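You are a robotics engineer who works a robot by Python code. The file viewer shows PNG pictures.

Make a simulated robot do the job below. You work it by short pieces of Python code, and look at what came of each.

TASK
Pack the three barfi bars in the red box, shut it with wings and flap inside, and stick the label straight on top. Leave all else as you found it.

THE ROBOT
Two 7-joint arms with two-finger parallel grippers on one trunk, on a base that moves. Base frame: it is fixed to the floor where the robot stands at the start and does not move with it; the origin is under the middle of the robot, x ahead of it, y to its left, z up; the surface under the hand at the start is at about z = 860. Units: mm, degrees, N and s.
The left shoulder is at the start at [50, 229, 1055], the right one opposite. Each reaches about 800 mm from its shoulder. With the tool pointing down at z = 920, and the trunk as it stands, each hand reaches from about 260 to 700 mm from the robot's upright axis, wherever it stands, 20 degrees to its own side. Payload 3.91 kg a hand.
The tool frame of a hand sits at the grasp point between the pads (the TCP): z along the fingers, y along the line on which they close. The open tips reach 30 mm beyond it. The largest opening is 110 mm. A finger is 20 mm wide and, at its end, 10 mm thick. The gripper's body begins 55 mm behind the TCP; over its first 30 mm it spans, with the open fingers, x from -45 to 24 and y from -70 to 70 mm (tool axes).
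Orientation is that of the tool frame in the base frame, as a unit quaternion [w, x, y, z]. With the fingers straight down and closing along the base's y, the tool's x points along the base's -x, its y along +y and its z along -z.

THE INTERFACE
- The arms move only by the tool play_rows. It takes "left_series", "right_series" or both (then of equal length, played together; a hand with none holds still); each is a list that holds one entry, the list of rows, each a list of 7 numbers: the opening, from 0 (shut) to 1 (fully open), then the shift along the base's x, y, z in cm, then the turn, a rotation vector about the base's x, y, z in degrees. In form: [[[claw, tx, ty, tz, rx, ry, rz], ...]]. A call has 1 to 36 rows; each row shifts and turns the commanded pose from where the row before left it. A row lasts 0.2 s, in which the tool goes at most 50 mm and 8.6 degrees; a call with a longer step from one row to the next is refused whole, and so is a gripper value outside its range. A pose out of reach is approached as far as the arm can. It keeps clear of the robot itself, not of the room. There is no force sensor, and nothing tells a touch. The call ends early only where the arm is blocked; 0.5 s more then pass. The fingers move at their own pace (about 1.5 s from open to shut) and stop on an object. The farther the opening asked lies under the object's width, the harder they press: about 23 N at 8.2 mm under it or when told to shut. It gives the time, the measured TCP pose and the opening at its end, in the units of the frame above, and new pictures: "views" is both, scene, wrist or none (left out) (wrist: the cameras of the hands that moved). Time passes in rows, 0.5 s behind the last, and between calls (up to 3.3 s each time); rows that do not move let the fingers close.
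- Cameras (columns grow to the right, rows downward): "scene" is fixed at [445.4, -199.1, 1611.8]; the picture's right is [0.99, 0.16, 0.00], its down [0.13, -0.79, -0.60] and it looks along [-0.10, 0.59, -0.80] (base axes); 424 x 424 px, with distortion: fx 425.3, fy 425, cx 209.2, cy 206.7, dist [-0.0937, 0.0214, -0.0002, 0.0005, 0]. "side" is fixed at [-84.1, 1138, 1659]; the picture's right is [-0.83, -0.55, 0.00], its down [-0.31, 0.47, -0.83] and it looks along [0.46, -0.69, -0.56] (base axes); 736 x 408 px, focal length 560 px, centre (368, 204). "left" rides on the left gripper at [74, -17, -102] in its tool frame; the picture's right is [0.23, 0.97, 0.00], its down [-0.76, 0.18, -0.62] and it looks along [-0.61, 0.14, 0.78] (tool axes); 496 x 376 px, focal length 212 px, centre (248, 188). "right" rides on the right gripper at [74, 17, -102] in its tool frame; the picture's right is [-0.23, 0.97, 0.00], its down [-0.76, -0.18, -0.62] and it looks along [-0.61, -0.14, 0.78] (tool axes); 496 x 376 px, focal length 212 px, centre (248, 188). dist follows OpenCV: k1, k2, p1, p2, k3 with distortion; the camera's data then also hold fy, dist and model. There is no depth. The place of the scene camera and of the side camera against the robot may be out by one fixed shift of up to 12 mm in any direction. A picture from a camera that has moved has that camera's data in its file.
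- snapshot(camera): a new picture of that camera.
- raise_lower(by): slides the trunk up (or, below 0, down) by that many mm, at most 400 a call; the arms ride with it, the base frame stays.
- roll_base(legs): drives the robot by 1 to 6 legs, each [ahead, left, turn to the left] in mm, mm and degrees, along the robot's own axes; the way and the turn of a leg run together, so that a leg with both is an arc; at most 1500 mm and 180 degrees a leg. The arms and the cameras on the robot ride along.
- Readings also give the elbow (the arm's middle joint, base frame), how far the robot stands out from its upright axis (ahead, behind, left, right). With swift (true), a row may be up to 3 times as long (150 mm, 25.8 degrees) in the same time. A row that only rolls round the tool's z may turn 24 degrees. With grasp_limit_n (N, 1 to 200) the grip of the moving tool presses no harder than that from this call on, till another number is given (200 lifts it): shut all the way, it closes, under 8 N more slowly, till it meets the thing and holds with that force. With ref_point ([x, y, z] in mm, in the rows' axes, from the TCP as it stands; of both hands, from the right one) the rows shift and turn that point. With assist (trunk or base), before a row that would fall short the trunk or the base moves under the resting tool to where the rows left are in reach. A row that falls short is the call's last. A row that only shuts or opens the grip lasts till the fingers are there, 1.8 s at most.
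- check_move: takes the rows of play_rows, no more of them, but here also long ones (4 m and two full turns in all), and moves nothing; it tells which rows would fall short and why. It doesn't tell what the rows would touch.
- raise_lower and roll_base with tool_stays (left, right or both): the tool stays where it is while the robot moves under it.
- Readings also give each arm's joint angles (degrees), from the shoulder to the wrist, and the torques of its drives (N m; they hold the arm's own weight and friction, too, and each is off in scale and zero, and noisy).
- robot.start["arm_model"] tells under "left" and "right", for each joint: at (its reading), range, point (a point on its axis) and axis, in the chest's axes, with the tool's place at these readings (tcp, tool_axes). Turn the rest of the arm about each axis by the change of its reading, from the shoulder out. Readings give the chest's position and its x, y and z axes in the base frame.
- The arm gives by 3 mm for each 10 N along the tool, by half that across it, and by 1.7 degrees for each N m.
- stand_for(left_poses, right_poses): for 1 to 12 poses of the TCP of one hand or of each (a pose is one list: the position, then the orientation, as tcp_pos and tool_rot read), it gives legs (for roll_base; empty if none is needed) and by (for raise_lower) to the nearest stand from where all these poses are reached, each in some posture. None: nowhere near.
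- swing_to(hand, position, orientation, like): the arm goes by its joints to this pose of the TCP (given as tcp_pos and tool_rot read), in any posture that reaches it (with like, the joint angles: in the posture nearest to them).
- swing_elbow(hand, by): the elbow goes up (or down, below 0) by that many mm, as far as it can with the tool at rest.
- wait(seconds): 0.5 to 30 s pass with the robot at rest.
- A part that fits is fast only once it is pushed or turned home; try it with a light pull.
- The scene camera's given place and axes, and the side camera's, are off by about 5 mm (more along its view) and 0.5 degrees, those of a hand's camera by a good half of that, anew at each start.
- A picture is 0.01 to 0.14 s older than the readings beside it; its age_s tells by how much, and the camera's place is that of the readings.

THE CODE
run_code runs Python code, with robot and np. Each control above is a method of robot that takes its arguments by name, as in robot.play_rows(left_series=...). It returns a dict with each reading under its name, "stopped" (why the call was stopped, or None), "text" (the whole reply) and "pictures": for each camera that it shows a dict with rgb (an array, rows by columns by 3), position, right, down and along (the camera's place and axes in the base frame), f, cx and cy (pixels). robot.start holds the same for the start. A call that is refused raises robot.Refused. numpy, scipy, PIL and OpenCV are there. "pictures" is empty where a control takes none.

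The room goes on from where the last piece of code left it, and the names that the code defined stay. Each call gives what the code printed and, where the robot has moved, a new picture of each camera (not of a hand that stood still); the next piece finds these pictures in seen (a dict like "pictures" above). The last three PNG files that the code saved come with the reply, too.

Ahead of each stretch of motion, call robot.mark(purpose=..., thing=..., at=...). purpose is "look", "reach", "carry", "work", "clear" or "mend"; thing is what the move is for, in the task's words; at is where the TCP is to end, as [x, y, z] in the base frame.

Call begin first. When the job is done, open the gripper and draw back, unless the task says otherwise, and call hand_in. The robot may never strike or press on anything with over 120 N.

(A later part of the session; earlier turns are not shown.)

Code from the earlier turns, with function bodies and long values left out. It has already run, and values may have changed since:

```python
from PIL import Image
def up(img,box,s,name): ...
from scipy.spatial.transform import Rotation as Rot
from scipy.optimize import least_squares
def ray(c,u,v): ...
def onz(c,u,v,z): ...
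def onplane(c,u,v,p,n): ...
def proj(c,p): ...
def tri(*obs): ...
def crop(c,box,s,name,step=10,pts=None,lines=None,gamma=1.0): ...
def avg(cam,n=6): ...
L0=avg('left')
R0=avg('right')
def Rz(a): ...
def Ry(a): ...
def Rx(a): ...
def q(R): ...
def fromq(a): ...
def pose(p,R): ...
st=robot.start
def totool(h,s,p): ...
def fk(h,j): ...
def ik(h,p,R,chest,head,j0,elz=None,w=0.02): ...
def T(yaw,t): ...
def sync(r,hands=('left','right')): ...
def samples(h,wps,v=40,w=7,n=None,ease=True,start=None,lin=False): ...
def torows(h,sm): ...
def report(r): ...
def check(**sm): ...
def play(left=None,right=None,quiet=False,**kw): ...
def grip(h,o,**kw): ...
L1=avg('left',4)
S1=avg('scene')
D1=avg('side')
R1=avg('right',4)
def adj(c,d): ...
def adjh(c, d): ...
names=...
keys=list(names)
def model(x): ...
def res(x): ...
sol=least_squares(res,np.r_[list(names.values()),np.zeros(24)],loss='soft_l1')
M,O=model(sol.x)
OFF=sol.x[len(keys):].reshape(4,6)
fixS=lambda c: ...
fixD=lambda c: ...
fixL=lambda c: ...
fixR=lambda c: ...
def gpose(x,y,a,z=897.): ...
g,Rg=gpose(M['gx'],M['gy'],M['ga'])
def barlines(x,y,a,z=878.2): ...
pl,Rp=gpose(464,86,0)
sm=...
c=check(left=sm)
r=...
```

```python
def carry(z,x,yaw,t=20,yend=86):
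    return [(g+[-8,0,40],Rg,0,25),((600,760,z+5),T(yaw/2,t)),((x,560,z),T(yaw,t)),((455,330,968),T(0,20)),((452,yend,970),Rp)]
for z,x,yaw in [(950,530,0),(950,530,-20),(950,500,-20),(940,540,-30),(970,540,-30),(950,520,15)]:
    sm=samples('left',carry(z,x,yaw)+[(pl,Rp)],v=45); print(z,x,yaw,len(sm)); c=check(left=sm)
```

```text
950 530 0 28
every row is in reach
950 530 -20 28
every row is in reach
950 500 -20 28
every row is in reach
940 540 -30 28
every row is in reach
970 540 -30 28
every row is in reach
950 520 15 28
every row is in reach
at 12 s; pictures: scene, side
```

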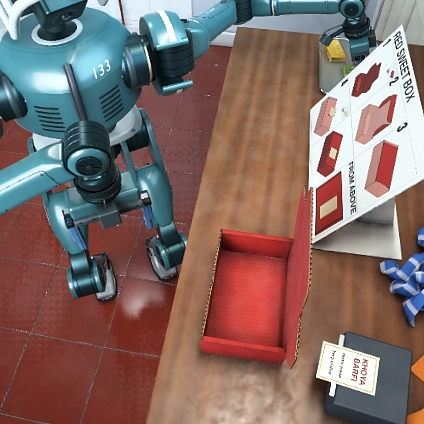

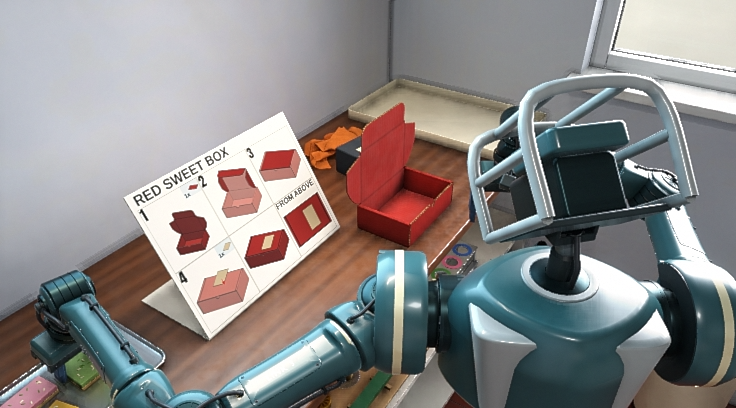

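```python
wp=[(g+[-8,0,40],Rg,0,25),((570,820,958),T(0,20)),((512,690,958),T(-5,20)),((495,520,958),T(-10,20)),((455,330,968),T(0,20)),((452,86,970),Rp)]
sm=samples('left',wp,v=45)
def cardgap(sm):
    out=[]
    for p,R,o in sm:
        for c in [(-50,-25,12),(-50,25,12),(-45,-70,-55),(-45,70,-55),(24,-70,-55),(24,70,-55),(-10,-45,30),(-10,45,30)]:
            w=p+R.apply(c)
            if 255<w[1]<715: out.append(562+(w[2]-860)*0.55-w[0])
    return min(out)
print(cardgap(sm)); c=check(left=sm+samples('left',[(pl,Rp)],start=sm[-1]))
if 'every row' in c['text']: r=play(left=sm,views='wrist')
def boxlines(m=M):
    B=lambda a,b,z:np.array([m['bx'],m['by'],m['tz']])+Rz(m['ba']).apply([a,b,z]); D,W,H,ws=m['D'],m['W']/2,m['H'],m['ws']
    return [[B(0,-W,H),B(D,-W,H),B(D,W,H),B(0,W,H),B(0,-W,H)],[B(3,-W+ws,H),B(D-3,-W+ws,H),B(D-3,W-ws,H),B(3,W-ws,H),B(3,-W+ws,H)],[B(3,-W+ws,3),B(D-3,-W+ws,3),B(D-3,W-ws,3),B(3,W-ws,3),B(3,-W+ws,3)]]
L2=r['pictures']['left']
crop(fixL(L2),(0,0,496,270),3,'a.png',step=20,lines=boxlines())
```

```text
53.74316370933252
every row is in reach
t 17.9 stopped None base [-0.2, 540.9, -59.2] chest [1.5, 543.5, 1058.7]
left [452.3  87.1 970.7] err [0.3 1.1 0.7] rot err [ 0.3 -0.   0.3] open 0.1 elbow [418.7, 384.7, 1117.2] 
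   j [101.4, 13.5, -93.8, 54.2, 79.6, -99.0, 97.9] tq [17.36, -0.11, 4.4, -0.87, -0.51, 0.17, -0.05]
right [209.2 183.8 997. ] err [0.1 0.4 0. ] rot err [0. 0. 0.] open 110.2 elbow [-55.7, 98.7, 1075.4] 
   j [91.6, 12.0, -68.4, 92.9, -87.2, 111.9, -98.3] tq [12.63, -0.25, 6.23, 0.85, -0.02, 0.0, 0.02]
at 18 s; pictures: scene, left, side, a.png
```

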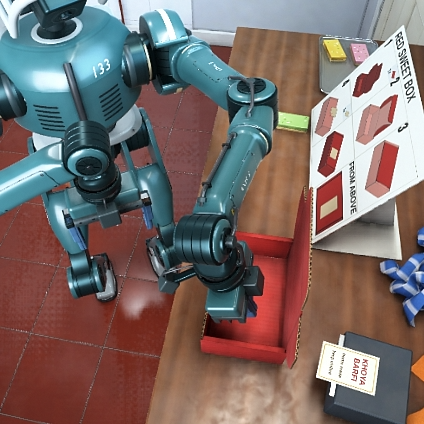

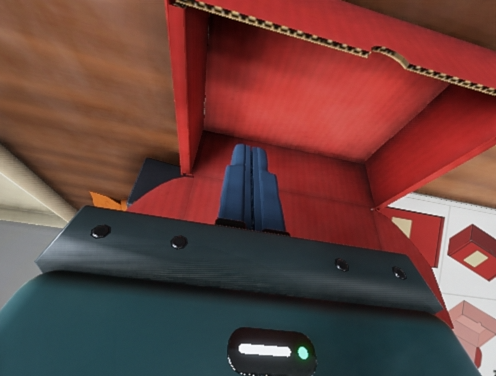

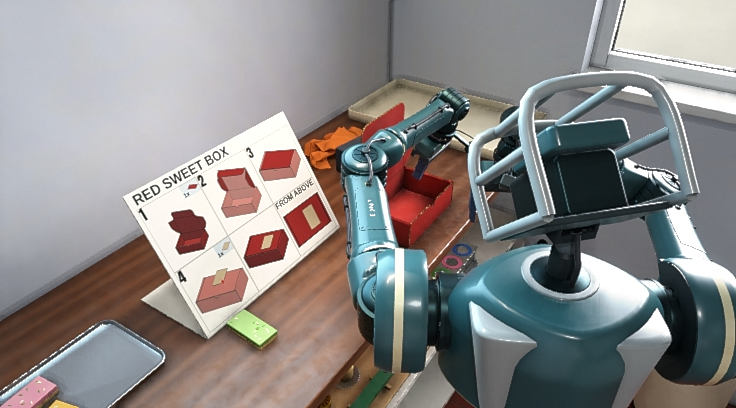

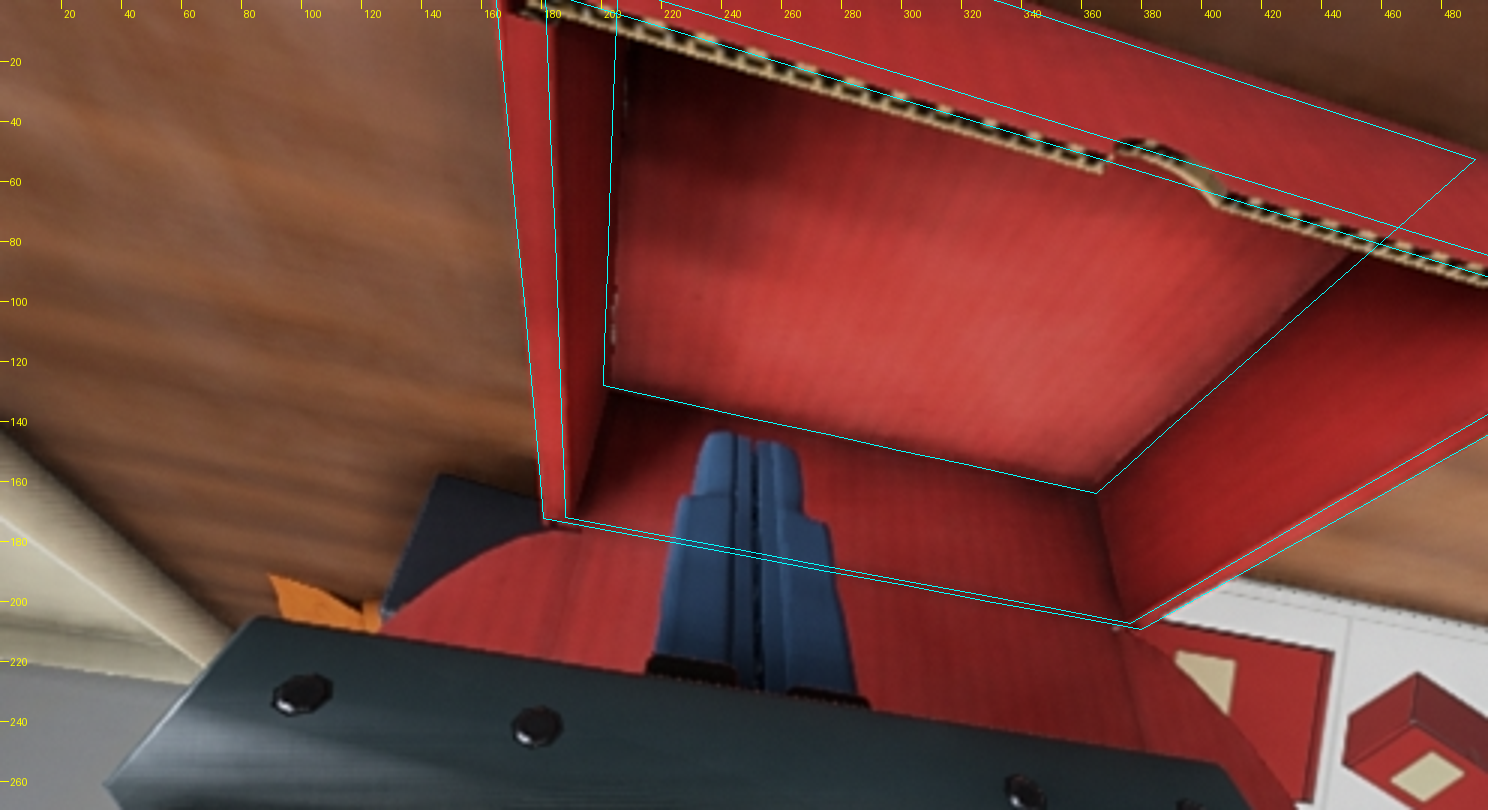

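```python
S2=fixS(avg('scene'));D2=fixD(avg('side'))
crop(D2,(190,290,300,360),11,'a.png')
crop(S2,(265,95,330,145),14,'b.png')
d=np.abs(D2['rgb'].astype(int)-D1['rgb']).sum(2); Image.fromarray(np.clip(d*2,0,255).astype(np.uint8)).resize((1472,816)).save('c.png')
```

```text
at 18 s; pictures: a.png, b.png, c.png
```

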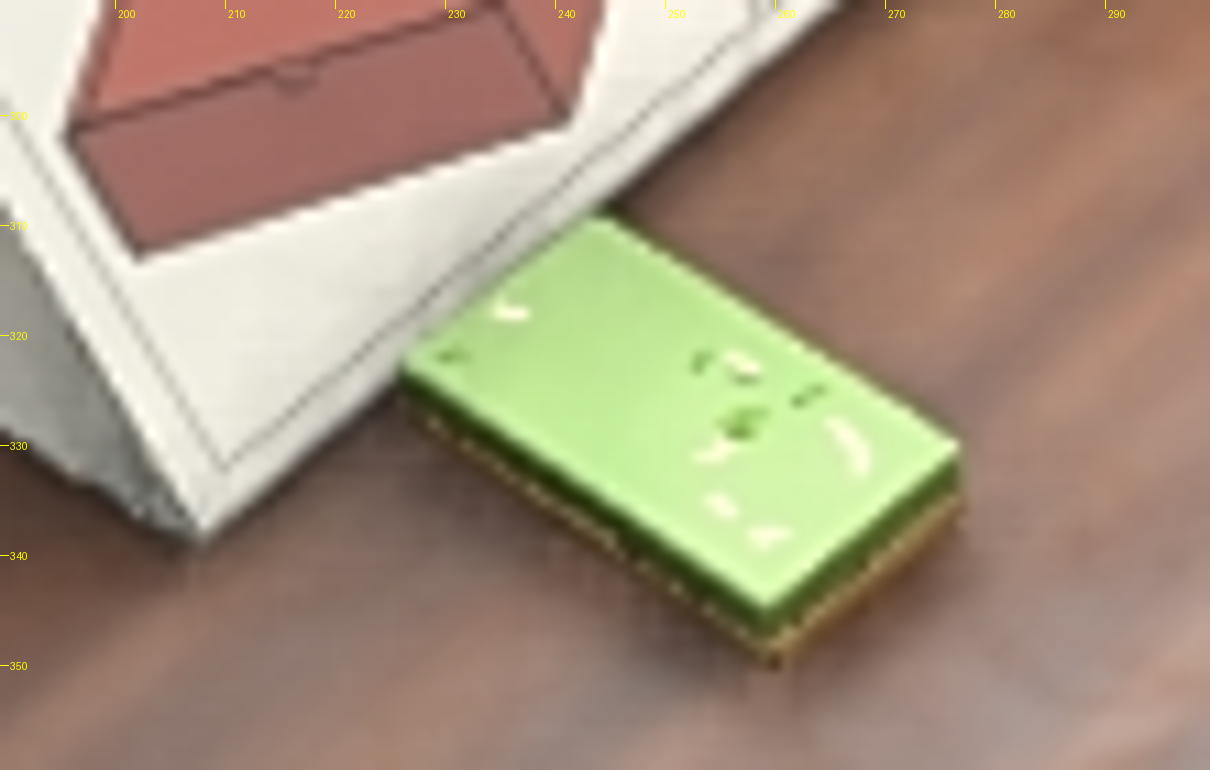

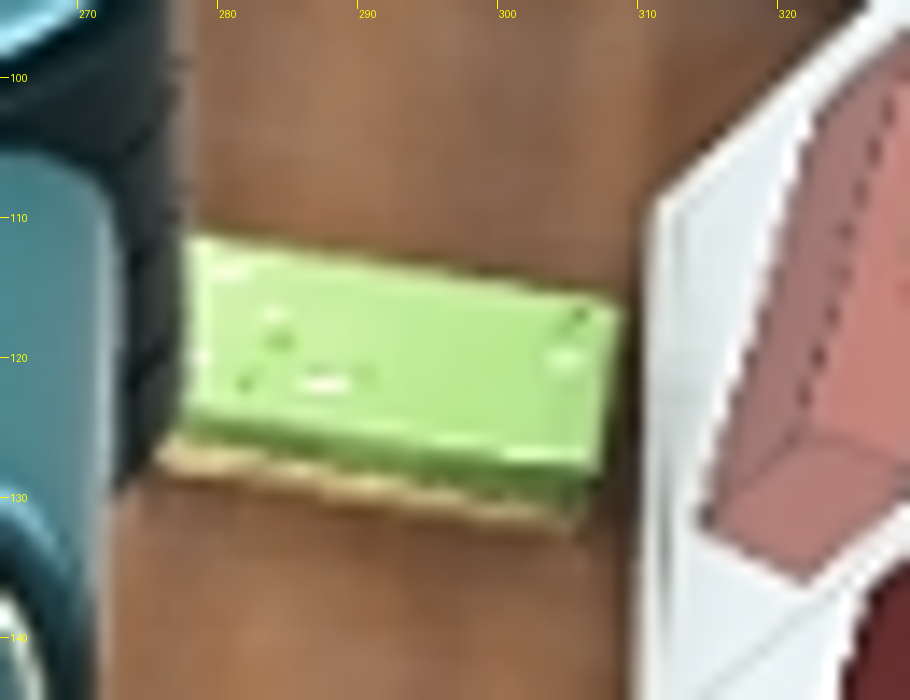

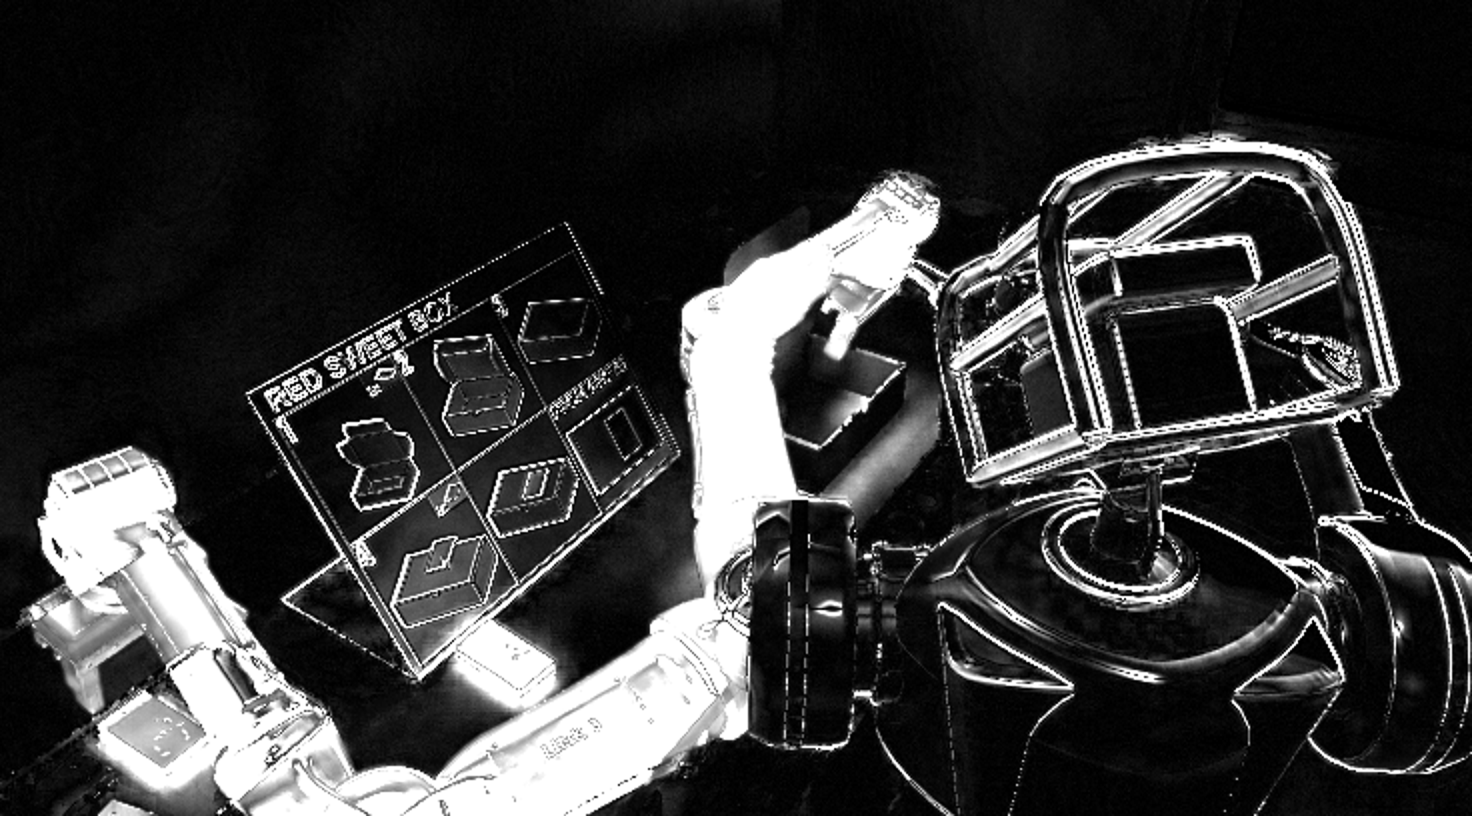

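```python
pts=[onz(D2,*p,875.7) for p in [(243.7,308.5),(277,330),(259.3,344.7),(225.8,322.5)]]; print(pts)
print([onz(S2,*p,875.7) for p in [(309,116),(307,127.7)]])
c=np.mean(pts,0); dd=(pts[0]+pts[3]-pts[1]-pts[2]); a=np.degrees(np.arctan2(dd[1],dd[0])); print(c,a)
def gpose(x,y,a,floor,t=10,clear=1.0):
    tr=np.radians(t); z=floor+clear+30*np.cos(tr)+10*np.sin(tr)
    return np.array([x,y,z])-Rz(a).apply([24*np.sin(tr),0,0]),T(a,t)
g,Rg=gpose(c[0],c[1],a,860.5); print(g)
wp=[((452,300,970),T(0,15),62),((480,520,955),Rg,62),(g+[-8,0,45],Rg,62)]
sm=samples('left',wp,v=45); print(cardgap(sm),len(sm))
pl,Rp=gpose(464,86,0,863.5)
s2=samples('left',[(g,Rg)],start=sm[-1]); s3=samples('left',[(g+[-8,0,40],Rg,0,25),((475,480,955),T(0,10)),((455,330,968),Rp),((455,86,968),Rp),(pl,Rp)],v=45,start=s2[-1])
check(left=sm+s2+s3[:36-len(sm+s2)]); print(len(sm+s2+s3),cardgap(s2))
```

```text
[array([550.8, 611.4, 875.7]), array([460. , 618.5, 875.7]), array([463.3, 663.3, 875.7]), array([553.1, 657.2, 875.7])]
[array([555.8, 655.8, 875.7]), array([551.7, 611.7, 875.7])]
[506.8 637.6 875.7] -4.19078858427485
[502.6 637.9 892.8]
55.392080101231386 14
every row is in reach
37 22.642080101231386
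at 18 s; pictures: scene, side
```

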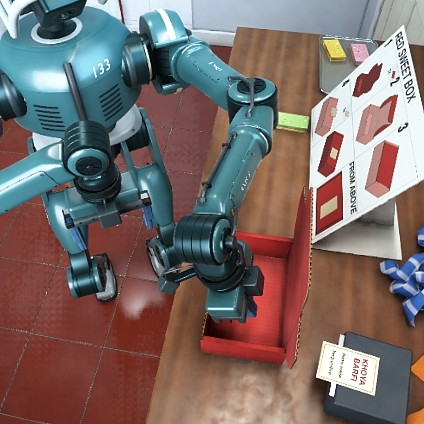

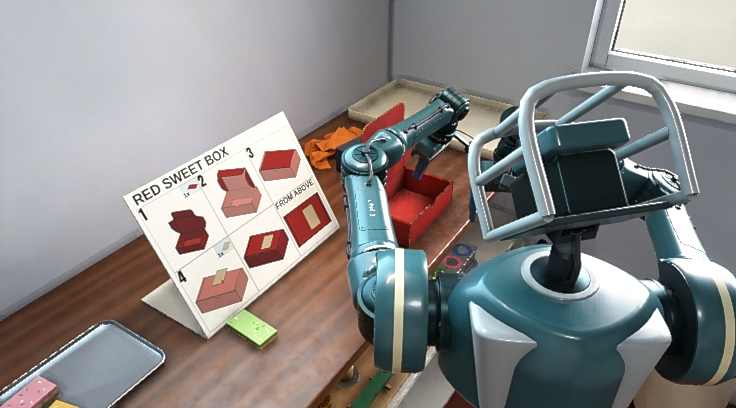

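```python
robot.mark(purpose='mend',thing='green barfi bar',at=g.tolist())
sm=samples('left',wp+[(g,Rg,62,15)],v=45)
r=play(left=sm,views='wrist',grasp_limit_n=200)
crop(fixL(r['pictures']['left']),(100,30,400,260),4,'a.png',step=20,lines=barlines(c[0],c[1],a,875.7))
```

```text
t 22.3 stopped None base [-0.2, 540.8, -59.2] chest [0.8, 543.9, 1054.6]
left [502.8 637.5 892.9] err [ 0.2 -0.4  0.1] rot err [0.1 0.  0.1] open 62.2 elbow [334.1, 907.1, 1054.5] 
   j [90.9, 132.6, -83.9, 139.7, 85.9, -90.3, 62.2] tq [-2.34, -0.13, 4.38, -0.33, -0.28, 0.26, -0.13]
right [209.2 183.8 997. ] err [0.1 0.4 0. ] rot err [0. 0. 0.] open 110.2 elbow [-57.0, 94.4, 1070.2] 
   j [91.9, 11.9, -68.1, 92.6, -86.9, 112.1, -98.3] tq [12.08, -0.41, 5.99, 0.72, -0.01, 0.03, 0.0]
at 22 s; pictures: scene, left, side, a.png
```

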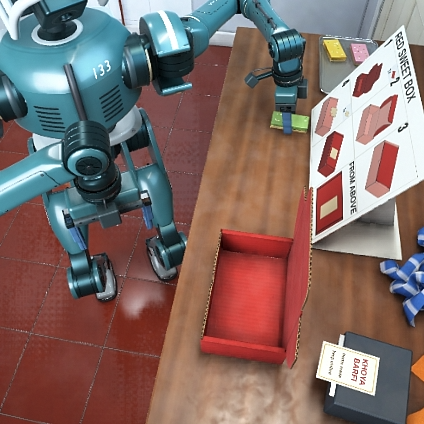

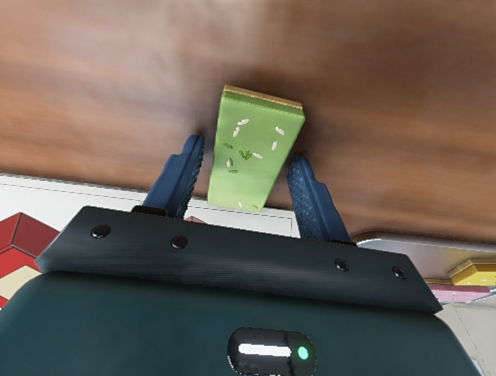

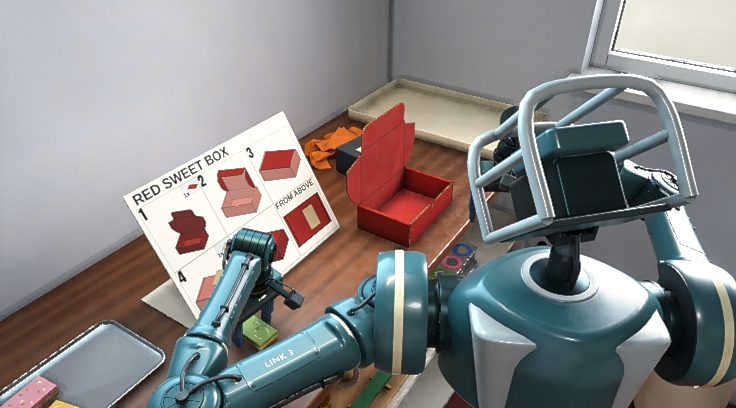

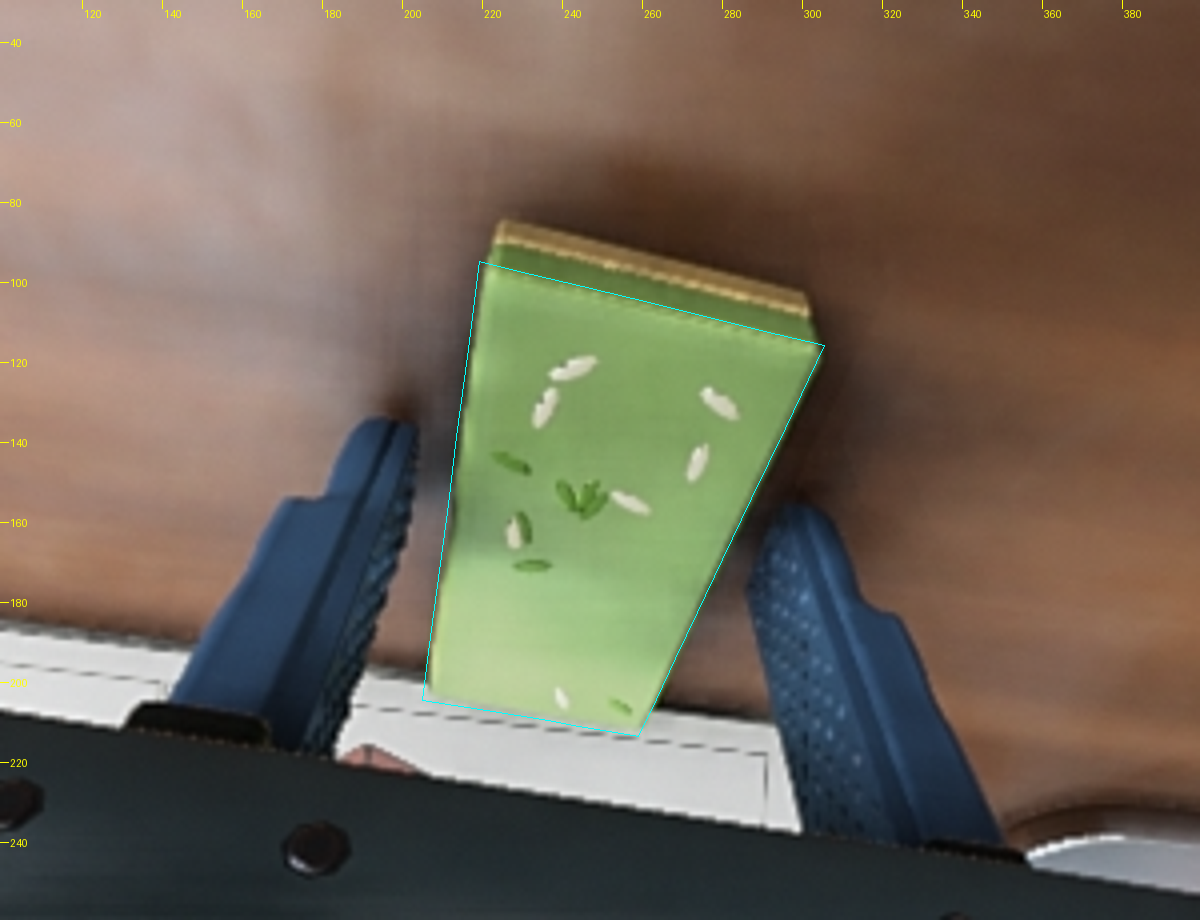

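```python
L3=avg('left',4); r3=r
crop(L3,(190,70,320,220),8,'a.png')
crop(L2,(150,0,496,220),4,'b.png',step=20,gamma=.7)
crop(avg('scene'),(260,95,320,145),16,'c.png')
```

```text
at 22 s; pictures: a.png, b.png, c.png
```

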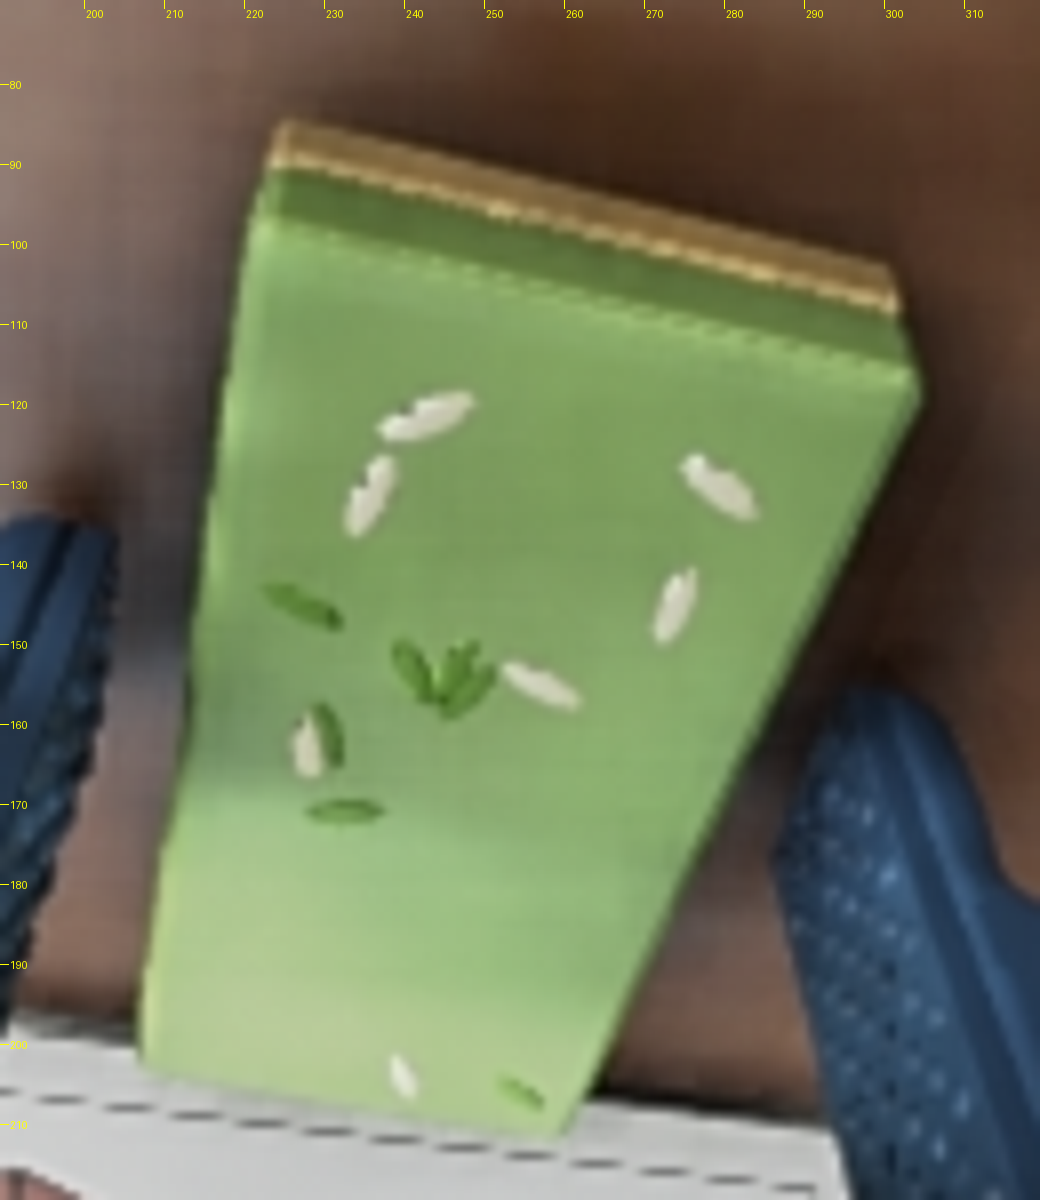

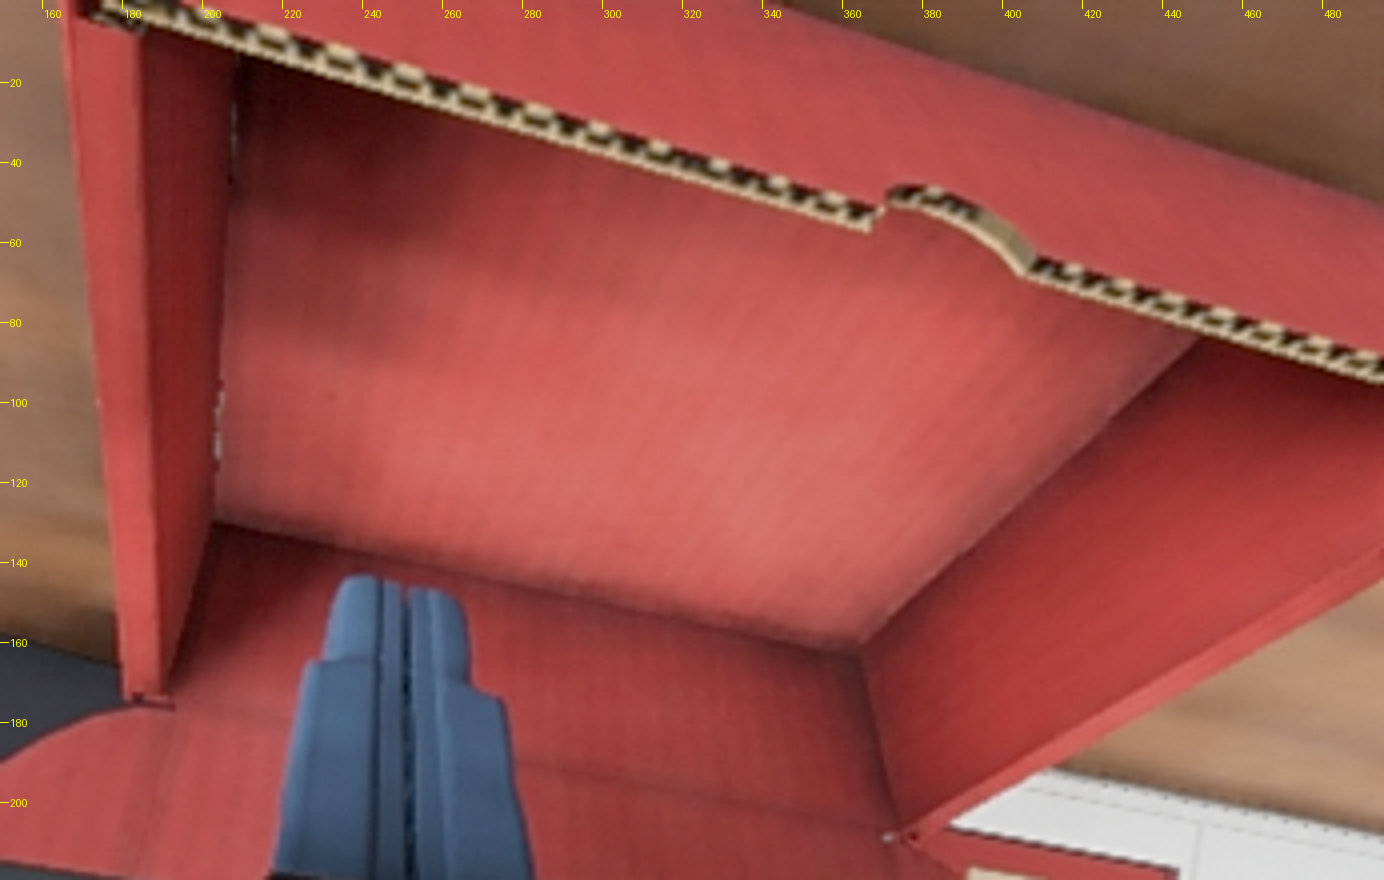

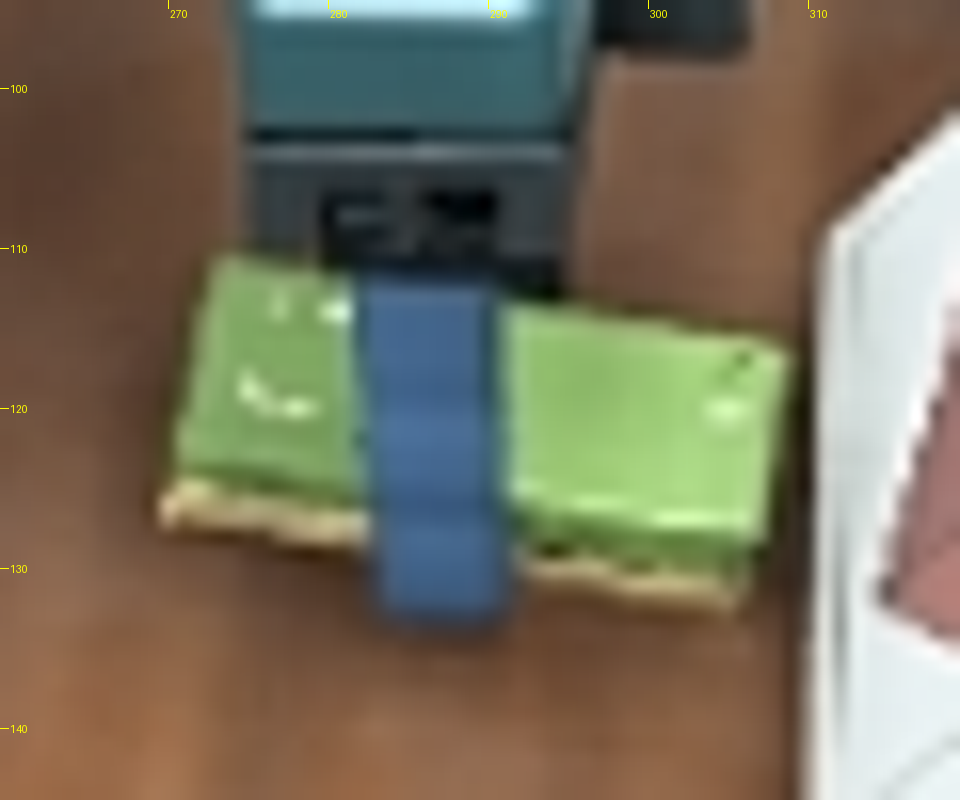

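```python
model1=model
names.update(dict(hx=507,hy=638,ha=-4)); keys=list(names)
def model(x):
    m,O=model1(x); n=len(keys); cl=lambda c:adjh(c,x[n+12:n+18])
    s=O[0][0]; d=O[7][0]; l3=cl(L3); l2=cl(L2)
    th=m['bt']-m['bb']
    hb=lambda a,b,z:np.array([m['hx'],m['hy'],m['tz']])+Rz(m['ha']).apply([a*m['bl']/2,b*m['bw']/2,z*th])
    B=lambda a,b,z:np.array([m['bx'],m['by'],m['tz']])+Rz(m['ba']).apply([a,b,z]); D,W,H,ws=m['D'],m['W']/2,m['H'],m['ws']
    O+=[(l3,hb(-1,-1,1),220.3,97),(l3,hb(-1,1,1),305.5,117.3),(l3,hb(1,1,1),259.8,211.8),(l3,hb(1,-1,1),206,202.5),(l3,hb(-1,-1,0),224.3,83.8),(l3,hb(-1,1,0),300.7,102),
        (d,hb(1,-1,1),243.7,308.3),(d,hb(-1,-1,1),277.2,330),(d,hb(-1,1,1),259.3,344.7),(d,hb(1,1,1),225.6,322.5),(d,hb(-1,1,0),260,350.3),
        (s,hb(1,1,1),309,116),(s,hb(1,-1,1),307,127.9),(s,hb(-1,1,1),273,110.3),(s,hb(-1,-1,0),269.3,127.3),(s,hb(1,-1,0),305.7,132.7),
        (l2,B(D-3,-W+ws,3),203,129.5),(l2,B(D-3,W-ws,3),364,161),(l2,B(D-3,-W,H),180,173),(l2,B(D-3,-W+ws,H),189.5,173.5),(l2,B(3,-W+ws,H),185,7.5),(l2,B(D-3,W-ws,H),374,207.5)]
    F=lambda p:np.array(r3['left_tcp_pos'])+fromq(r3['left_tool_rot']).apply(p)
    O+=[(s,F([0,-41,30]),287,133.5),(l3,F([10,-31.1,30]),204.3,135),(l3,F([10,31.1,30]),295,155),(l3,F([-10,31.1,30]),286,176.5)]
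    return m,O
res1=res
def res(x): return np.r_[res1(x),(x[keys.index('bw')]-45.6)/0.2]
x0=np.r_[[M.get(k,names[k]) for k in keys],OFF.ravel()]
sol=least_squares(res,x0,loss='soft_l1')
M,O=model(sol.x); print({k:round(float(v),1) for k,v in M.items()}); OFF=sol.x[len(keys):].reshape(4,6); print(np.round(OFF,2).tolist())
print(np.array([np.linalg.norm(proj(c_,p)-[u,v]) for c_,p,u,v in O]))
```

```text
{'bx': 389.5, 'by': 142.6, 'ba': 0.1, 'D': 139.5, 'W': 217.6, 'H': 65.3, 'ws': 7.6, 'tz': 860.0, 'bl': 91.4, 'bw': 45.3, 'bt': 878.9, 'bb': 863.8, 'gx': 698.0, 'gy': 870.7, 'ga': 1.8, 'px': 701.4, 'py': 963.7, 'pa': 96.7, 'yx': 624.0, 'yy': 971.1, 'ya': 104.8, 'LL': 133.1, 'LW': 190.5, 'la': 90.8, 'wl': 55.4, 'wz': 106.7, 'hx': 507.7, 'hy': 636.8, 'ha': -4.2}
[[0.14, 8.99, -5.95, -0.49, 0.28, 0.21], [1.61, 1.44, -7.92, -0.09, -0.01, -0.19], [0.65, -1.93, 0.32, -0.2, 0.02, -0.02], [2.01, -2.49, 3.11, -0.92, 0.44, -0.04]]
[0.3 0.5 0.5 0.8 1.1 0.5 0.7 1.  0.5 0.4 0.6 0.7 0.6 0.6 0.6 2.3 0.2 0.3
 1.7 0.3 0.7 0.8 0.4 0.7 0.4 0.  0.1 0.2 0.4 0.5 0.7 0.6 0.4 0.4 0.3 0.2
 0.3 0.3 0.3 0.2 0.6 0.4 0.7 0.3 0.6 0.5 0.8 1.  0.4 0.3 0.2 0.1 0.5 0.4
 0.2 0.4 0.1 0.5 0.5 0.1 0.1 0.4 0.2 0.4 0.7 0.3 0.1 0.2 0.7 1.2 0.3 1.7
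 1.  3.2 3.1 1.6 1.1 0.4 0.5 0.7 1.2 0.5 1.3 0.4 0.  0.2 0.2 0.4 0.4 0.2
 0.  0.9 0.2 1.3 2.4 2.2 0.4 0.8 0.5 0.1 1.5 2.5 3. ]
at 22 s; pictures: none, as the robot has not moved
```

```python
r=grip('left',0,views='none')
pl,Rp=gpose(464,85,0,863.2,clear=1.5)
robot.mark(purpose='carry',thing='green barfi bar',at=pl.tolist())
r=play(left=samples('left',[(g+[-12,-10,35],Rg,0)],v=18),views='wrist')
```

```text
t 23.4 stopped None base [-0.2, 540.8, -59.2] chest [0.8, 544.0, 1054.6]
left [502.8 637.5 892.9] err [ 0.2 -0.4  0.1] rot err [0.1 0.  0.1] open 45.5 elbow [334.1, 907.1, 1054.5] 
   j [90.9, 132.6, -83.9, 139.7, 85.8, -90.2, 62.2] tq [-2.74, -0.37, 4.2, -0.94, -0.24, 0.23, -0.11]
right [209.2 183.8 997. ] err [0.1 0.4 0. ] rot err [0. 0. 0.] open 110.2 elbow [-57.0, 94.4, 1070.2] 
   j [91.9, 11.9, -68.1, 92.6, -86.9, 112.1, -98.3] tq [12.3, -0.71, 6.5, 0.8, -0.06, 0.01, 0.01]
t 24.5 stopped None base [-0.2, 540.8, -59.2] chest [0.8, 543.9, 1054.6]
left [491.7 629.9 928.5] err [1.1 2.  0.7] rot err [0.  0.  0.1] open 45.5 elbow [340.8, 902.0, 1057.1] 
   j [90.8, 130.7, -74.6, 140.8, 92.9, -96.3, 65.2] tq [-2.48, -0.91, 4.35, -1.51, -0.2, 0.15, -0.16]
right [209.2 183.8 997. ] err [0.1 0.4 0. ] rot err [0. 0. 0.] open 110.2 elbow [-57.0, 94.4, 1070.2] 
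   j [91.9, 11.9, -68.1, 92.6, -86.9, 112.1, -98.3] tq [12.05, -0.51, 6.09, 0.9, 0.0, 0.01, 0.04]
at 25 s; pictures: scene, left, side
```

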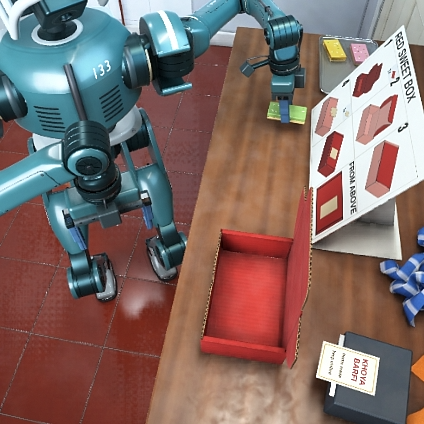

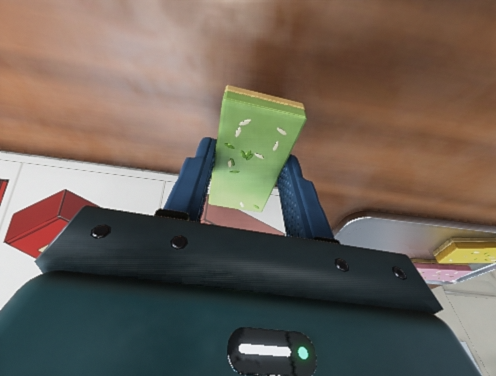

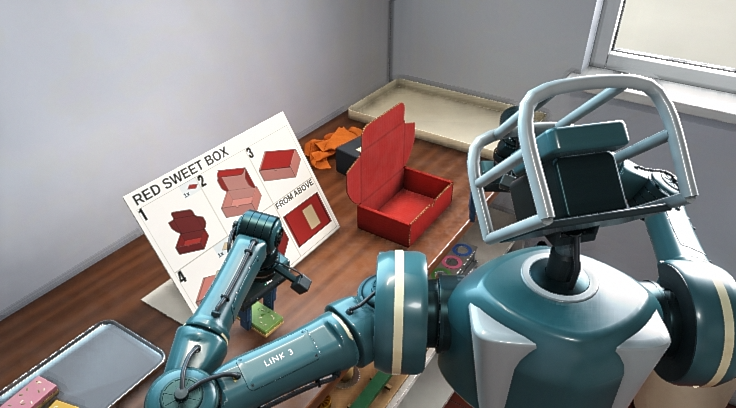

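```python
La=r['pictures']['left']
sm=samples('left',[((478,480,950),T(-3,10)),((457,320,968),Rp),((456,130,968),Rp),(pl+[-2,0,45],Rp,0,22)],v=33)
c_=check(left=sm+samples('left',[(pl,Rp)],start=sm[-1]))
print([ (p.round()) for p,_,_ in sm])
if 'every row' in c_['text']: r=play(left=sm,views='wrist')
crop(fixL(r['pictures']['left']),(0,0,496,270),3,'a.png',step=20,lines=boxlines(M))
```

```text
every row is in reach
[array([490., 614., 930.]), array([488., 588., 934.]), array([485., 557., 939.]), array([483., 526., 944.]), array([480., 495., 948.]), array([476., 465., 952.]), array([471., 434., 957.]), array([466., 403., 961.]), array([461., 372., 965.]), array([458., 342., 967.]), array([457., 311., 968.]), array([457., 277., 968.]), array([456., 243., 968.]), array([456., 209., 968.]), array([456., 177., 968.]), array([456., 149., 968.]), array([456., 125., 968.]), array([457., 106., 959.]), array([457.,  92., 947.]), array([458.,  85., 941.])]
t 28.9 stopped None base [-0.2, 540.8, -59.2] chest [1.8, 542.1, 1056.6]
left [457.6  85.  943.6] err [-0.2 -0.   2.6] rot err [-0.1  0.1 -0. ] open 45.5 elbow [426.0, 383.1, 1091.8] 
   j [95.9, 14.5, -85.9, 48.9, 80.7, -98.4, 92.8] tq [18.84, 0.12, 3.85, -0.37, -0.38, 0.2, -0.1]
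right [209.3 183.7 997. ] err [0.2 0.3 0. ] rot err [0. 0. 0.] open 110.2 elbow [-55.9, 96.6, 1073.0] 
   j [91.8, 12.0, -68.3, 92.8, -87.0, 111.9, -98.3] tq [12.06, 0.13, 6.15, 0.66, -0.04, 0.0, -0.01]
at 29 s; pictures: scene, left, side, a.png
```

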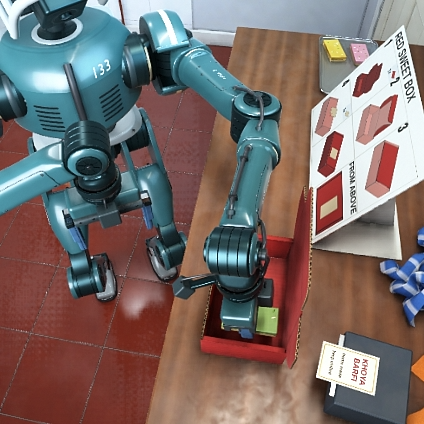

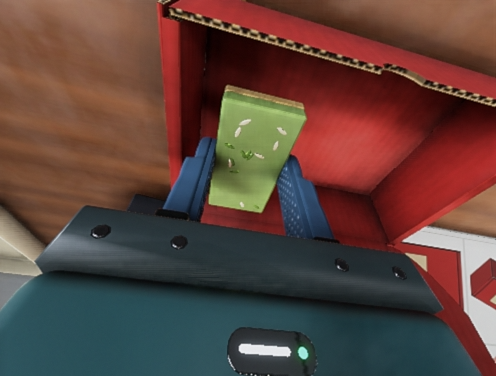

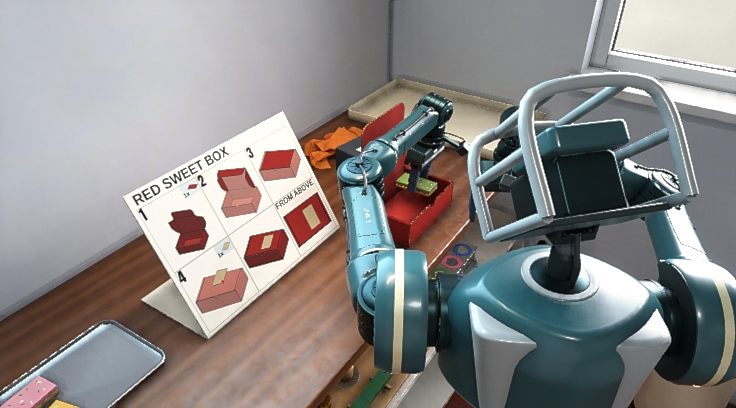

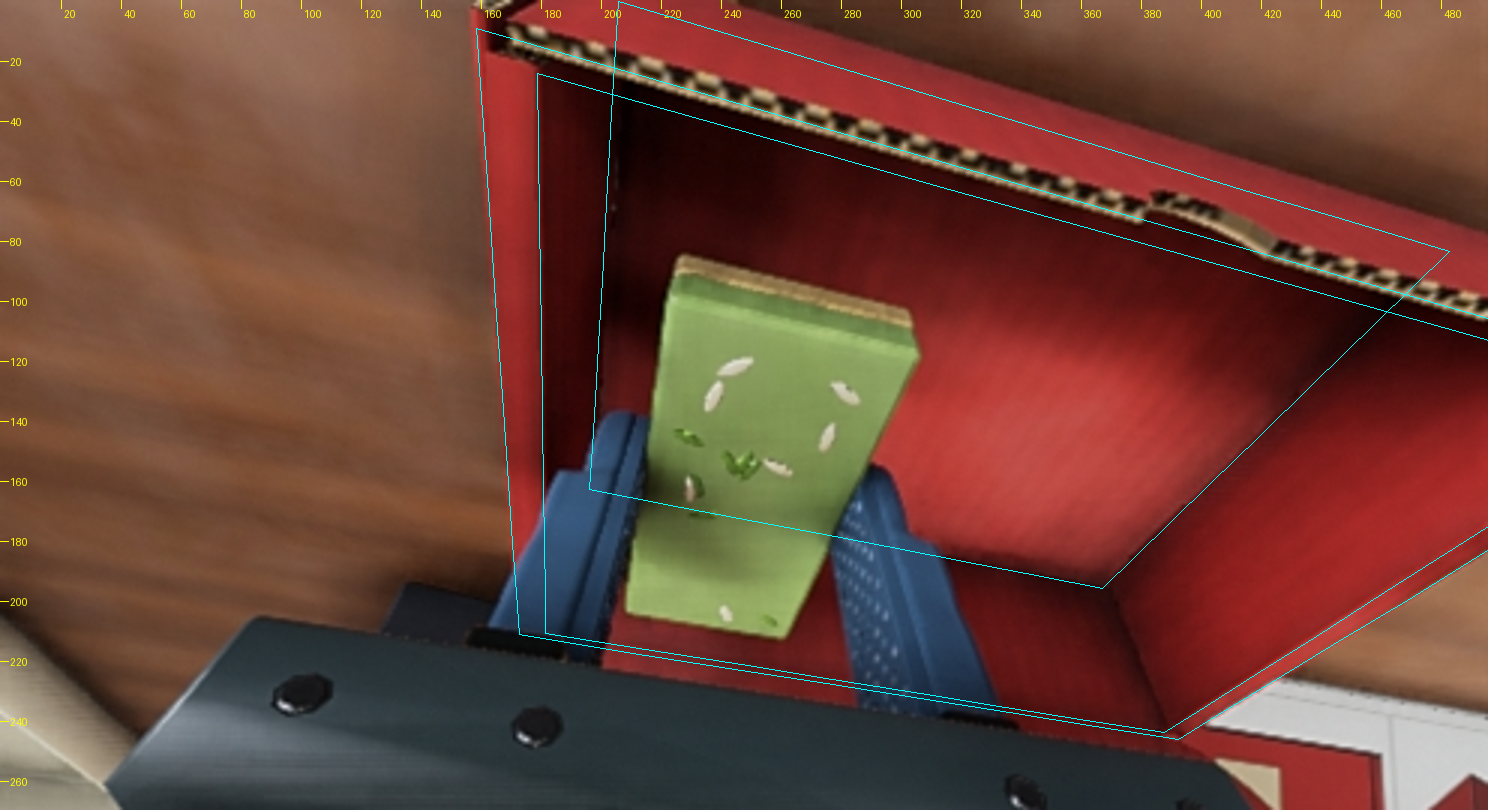

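```python
r=play(left=samples('left',[(pl+[0,0,-1.8],Rp,0)],v=15),views='wrist')
Lb=r['pictures']['left']
print(np.abs(Lb['rgb'][90:200,225:290].astype(int)-La['rgb'][90:200,225:290]).mean())
crop(fixL(Lb),(0,0,496,270),3,'a.png',step=20,lines=boxlines(M))
```

```text
t 30.2 stopped None base [-0.2, 540.8, -59.2] chest [-0.2, 544.0, 1057.9]
left [460.   85.2 895.2] err [0.2 0.2 1. ] rot err [-0.1  0.  -0. ] open 45.5 elbow [431.0, 382.8, 1070.1] 
   j [92.0, 15.3, -88.4, 50.5, 80.2, -93.5, 94.3] tq [18.4, -0.33, 4.18, 0.2, -0.3, 0.13, -0.11]
right [209.1 183.8 997. ] err [0.  0.4 0. ] rot err [0. 0. 0.] open 110.2 elbow [-54.6, 95.6, 1072.1] 
   j [91.7, 12.0, -68.4, 92.9, -87.1, 111.8, -98.3] tq [12.49, -0.37, 6.06, 0.58, -0.02, 0.06, 0.0]
47.59370629370629
at 30 s; pictures: scene, left, side, a.png
```

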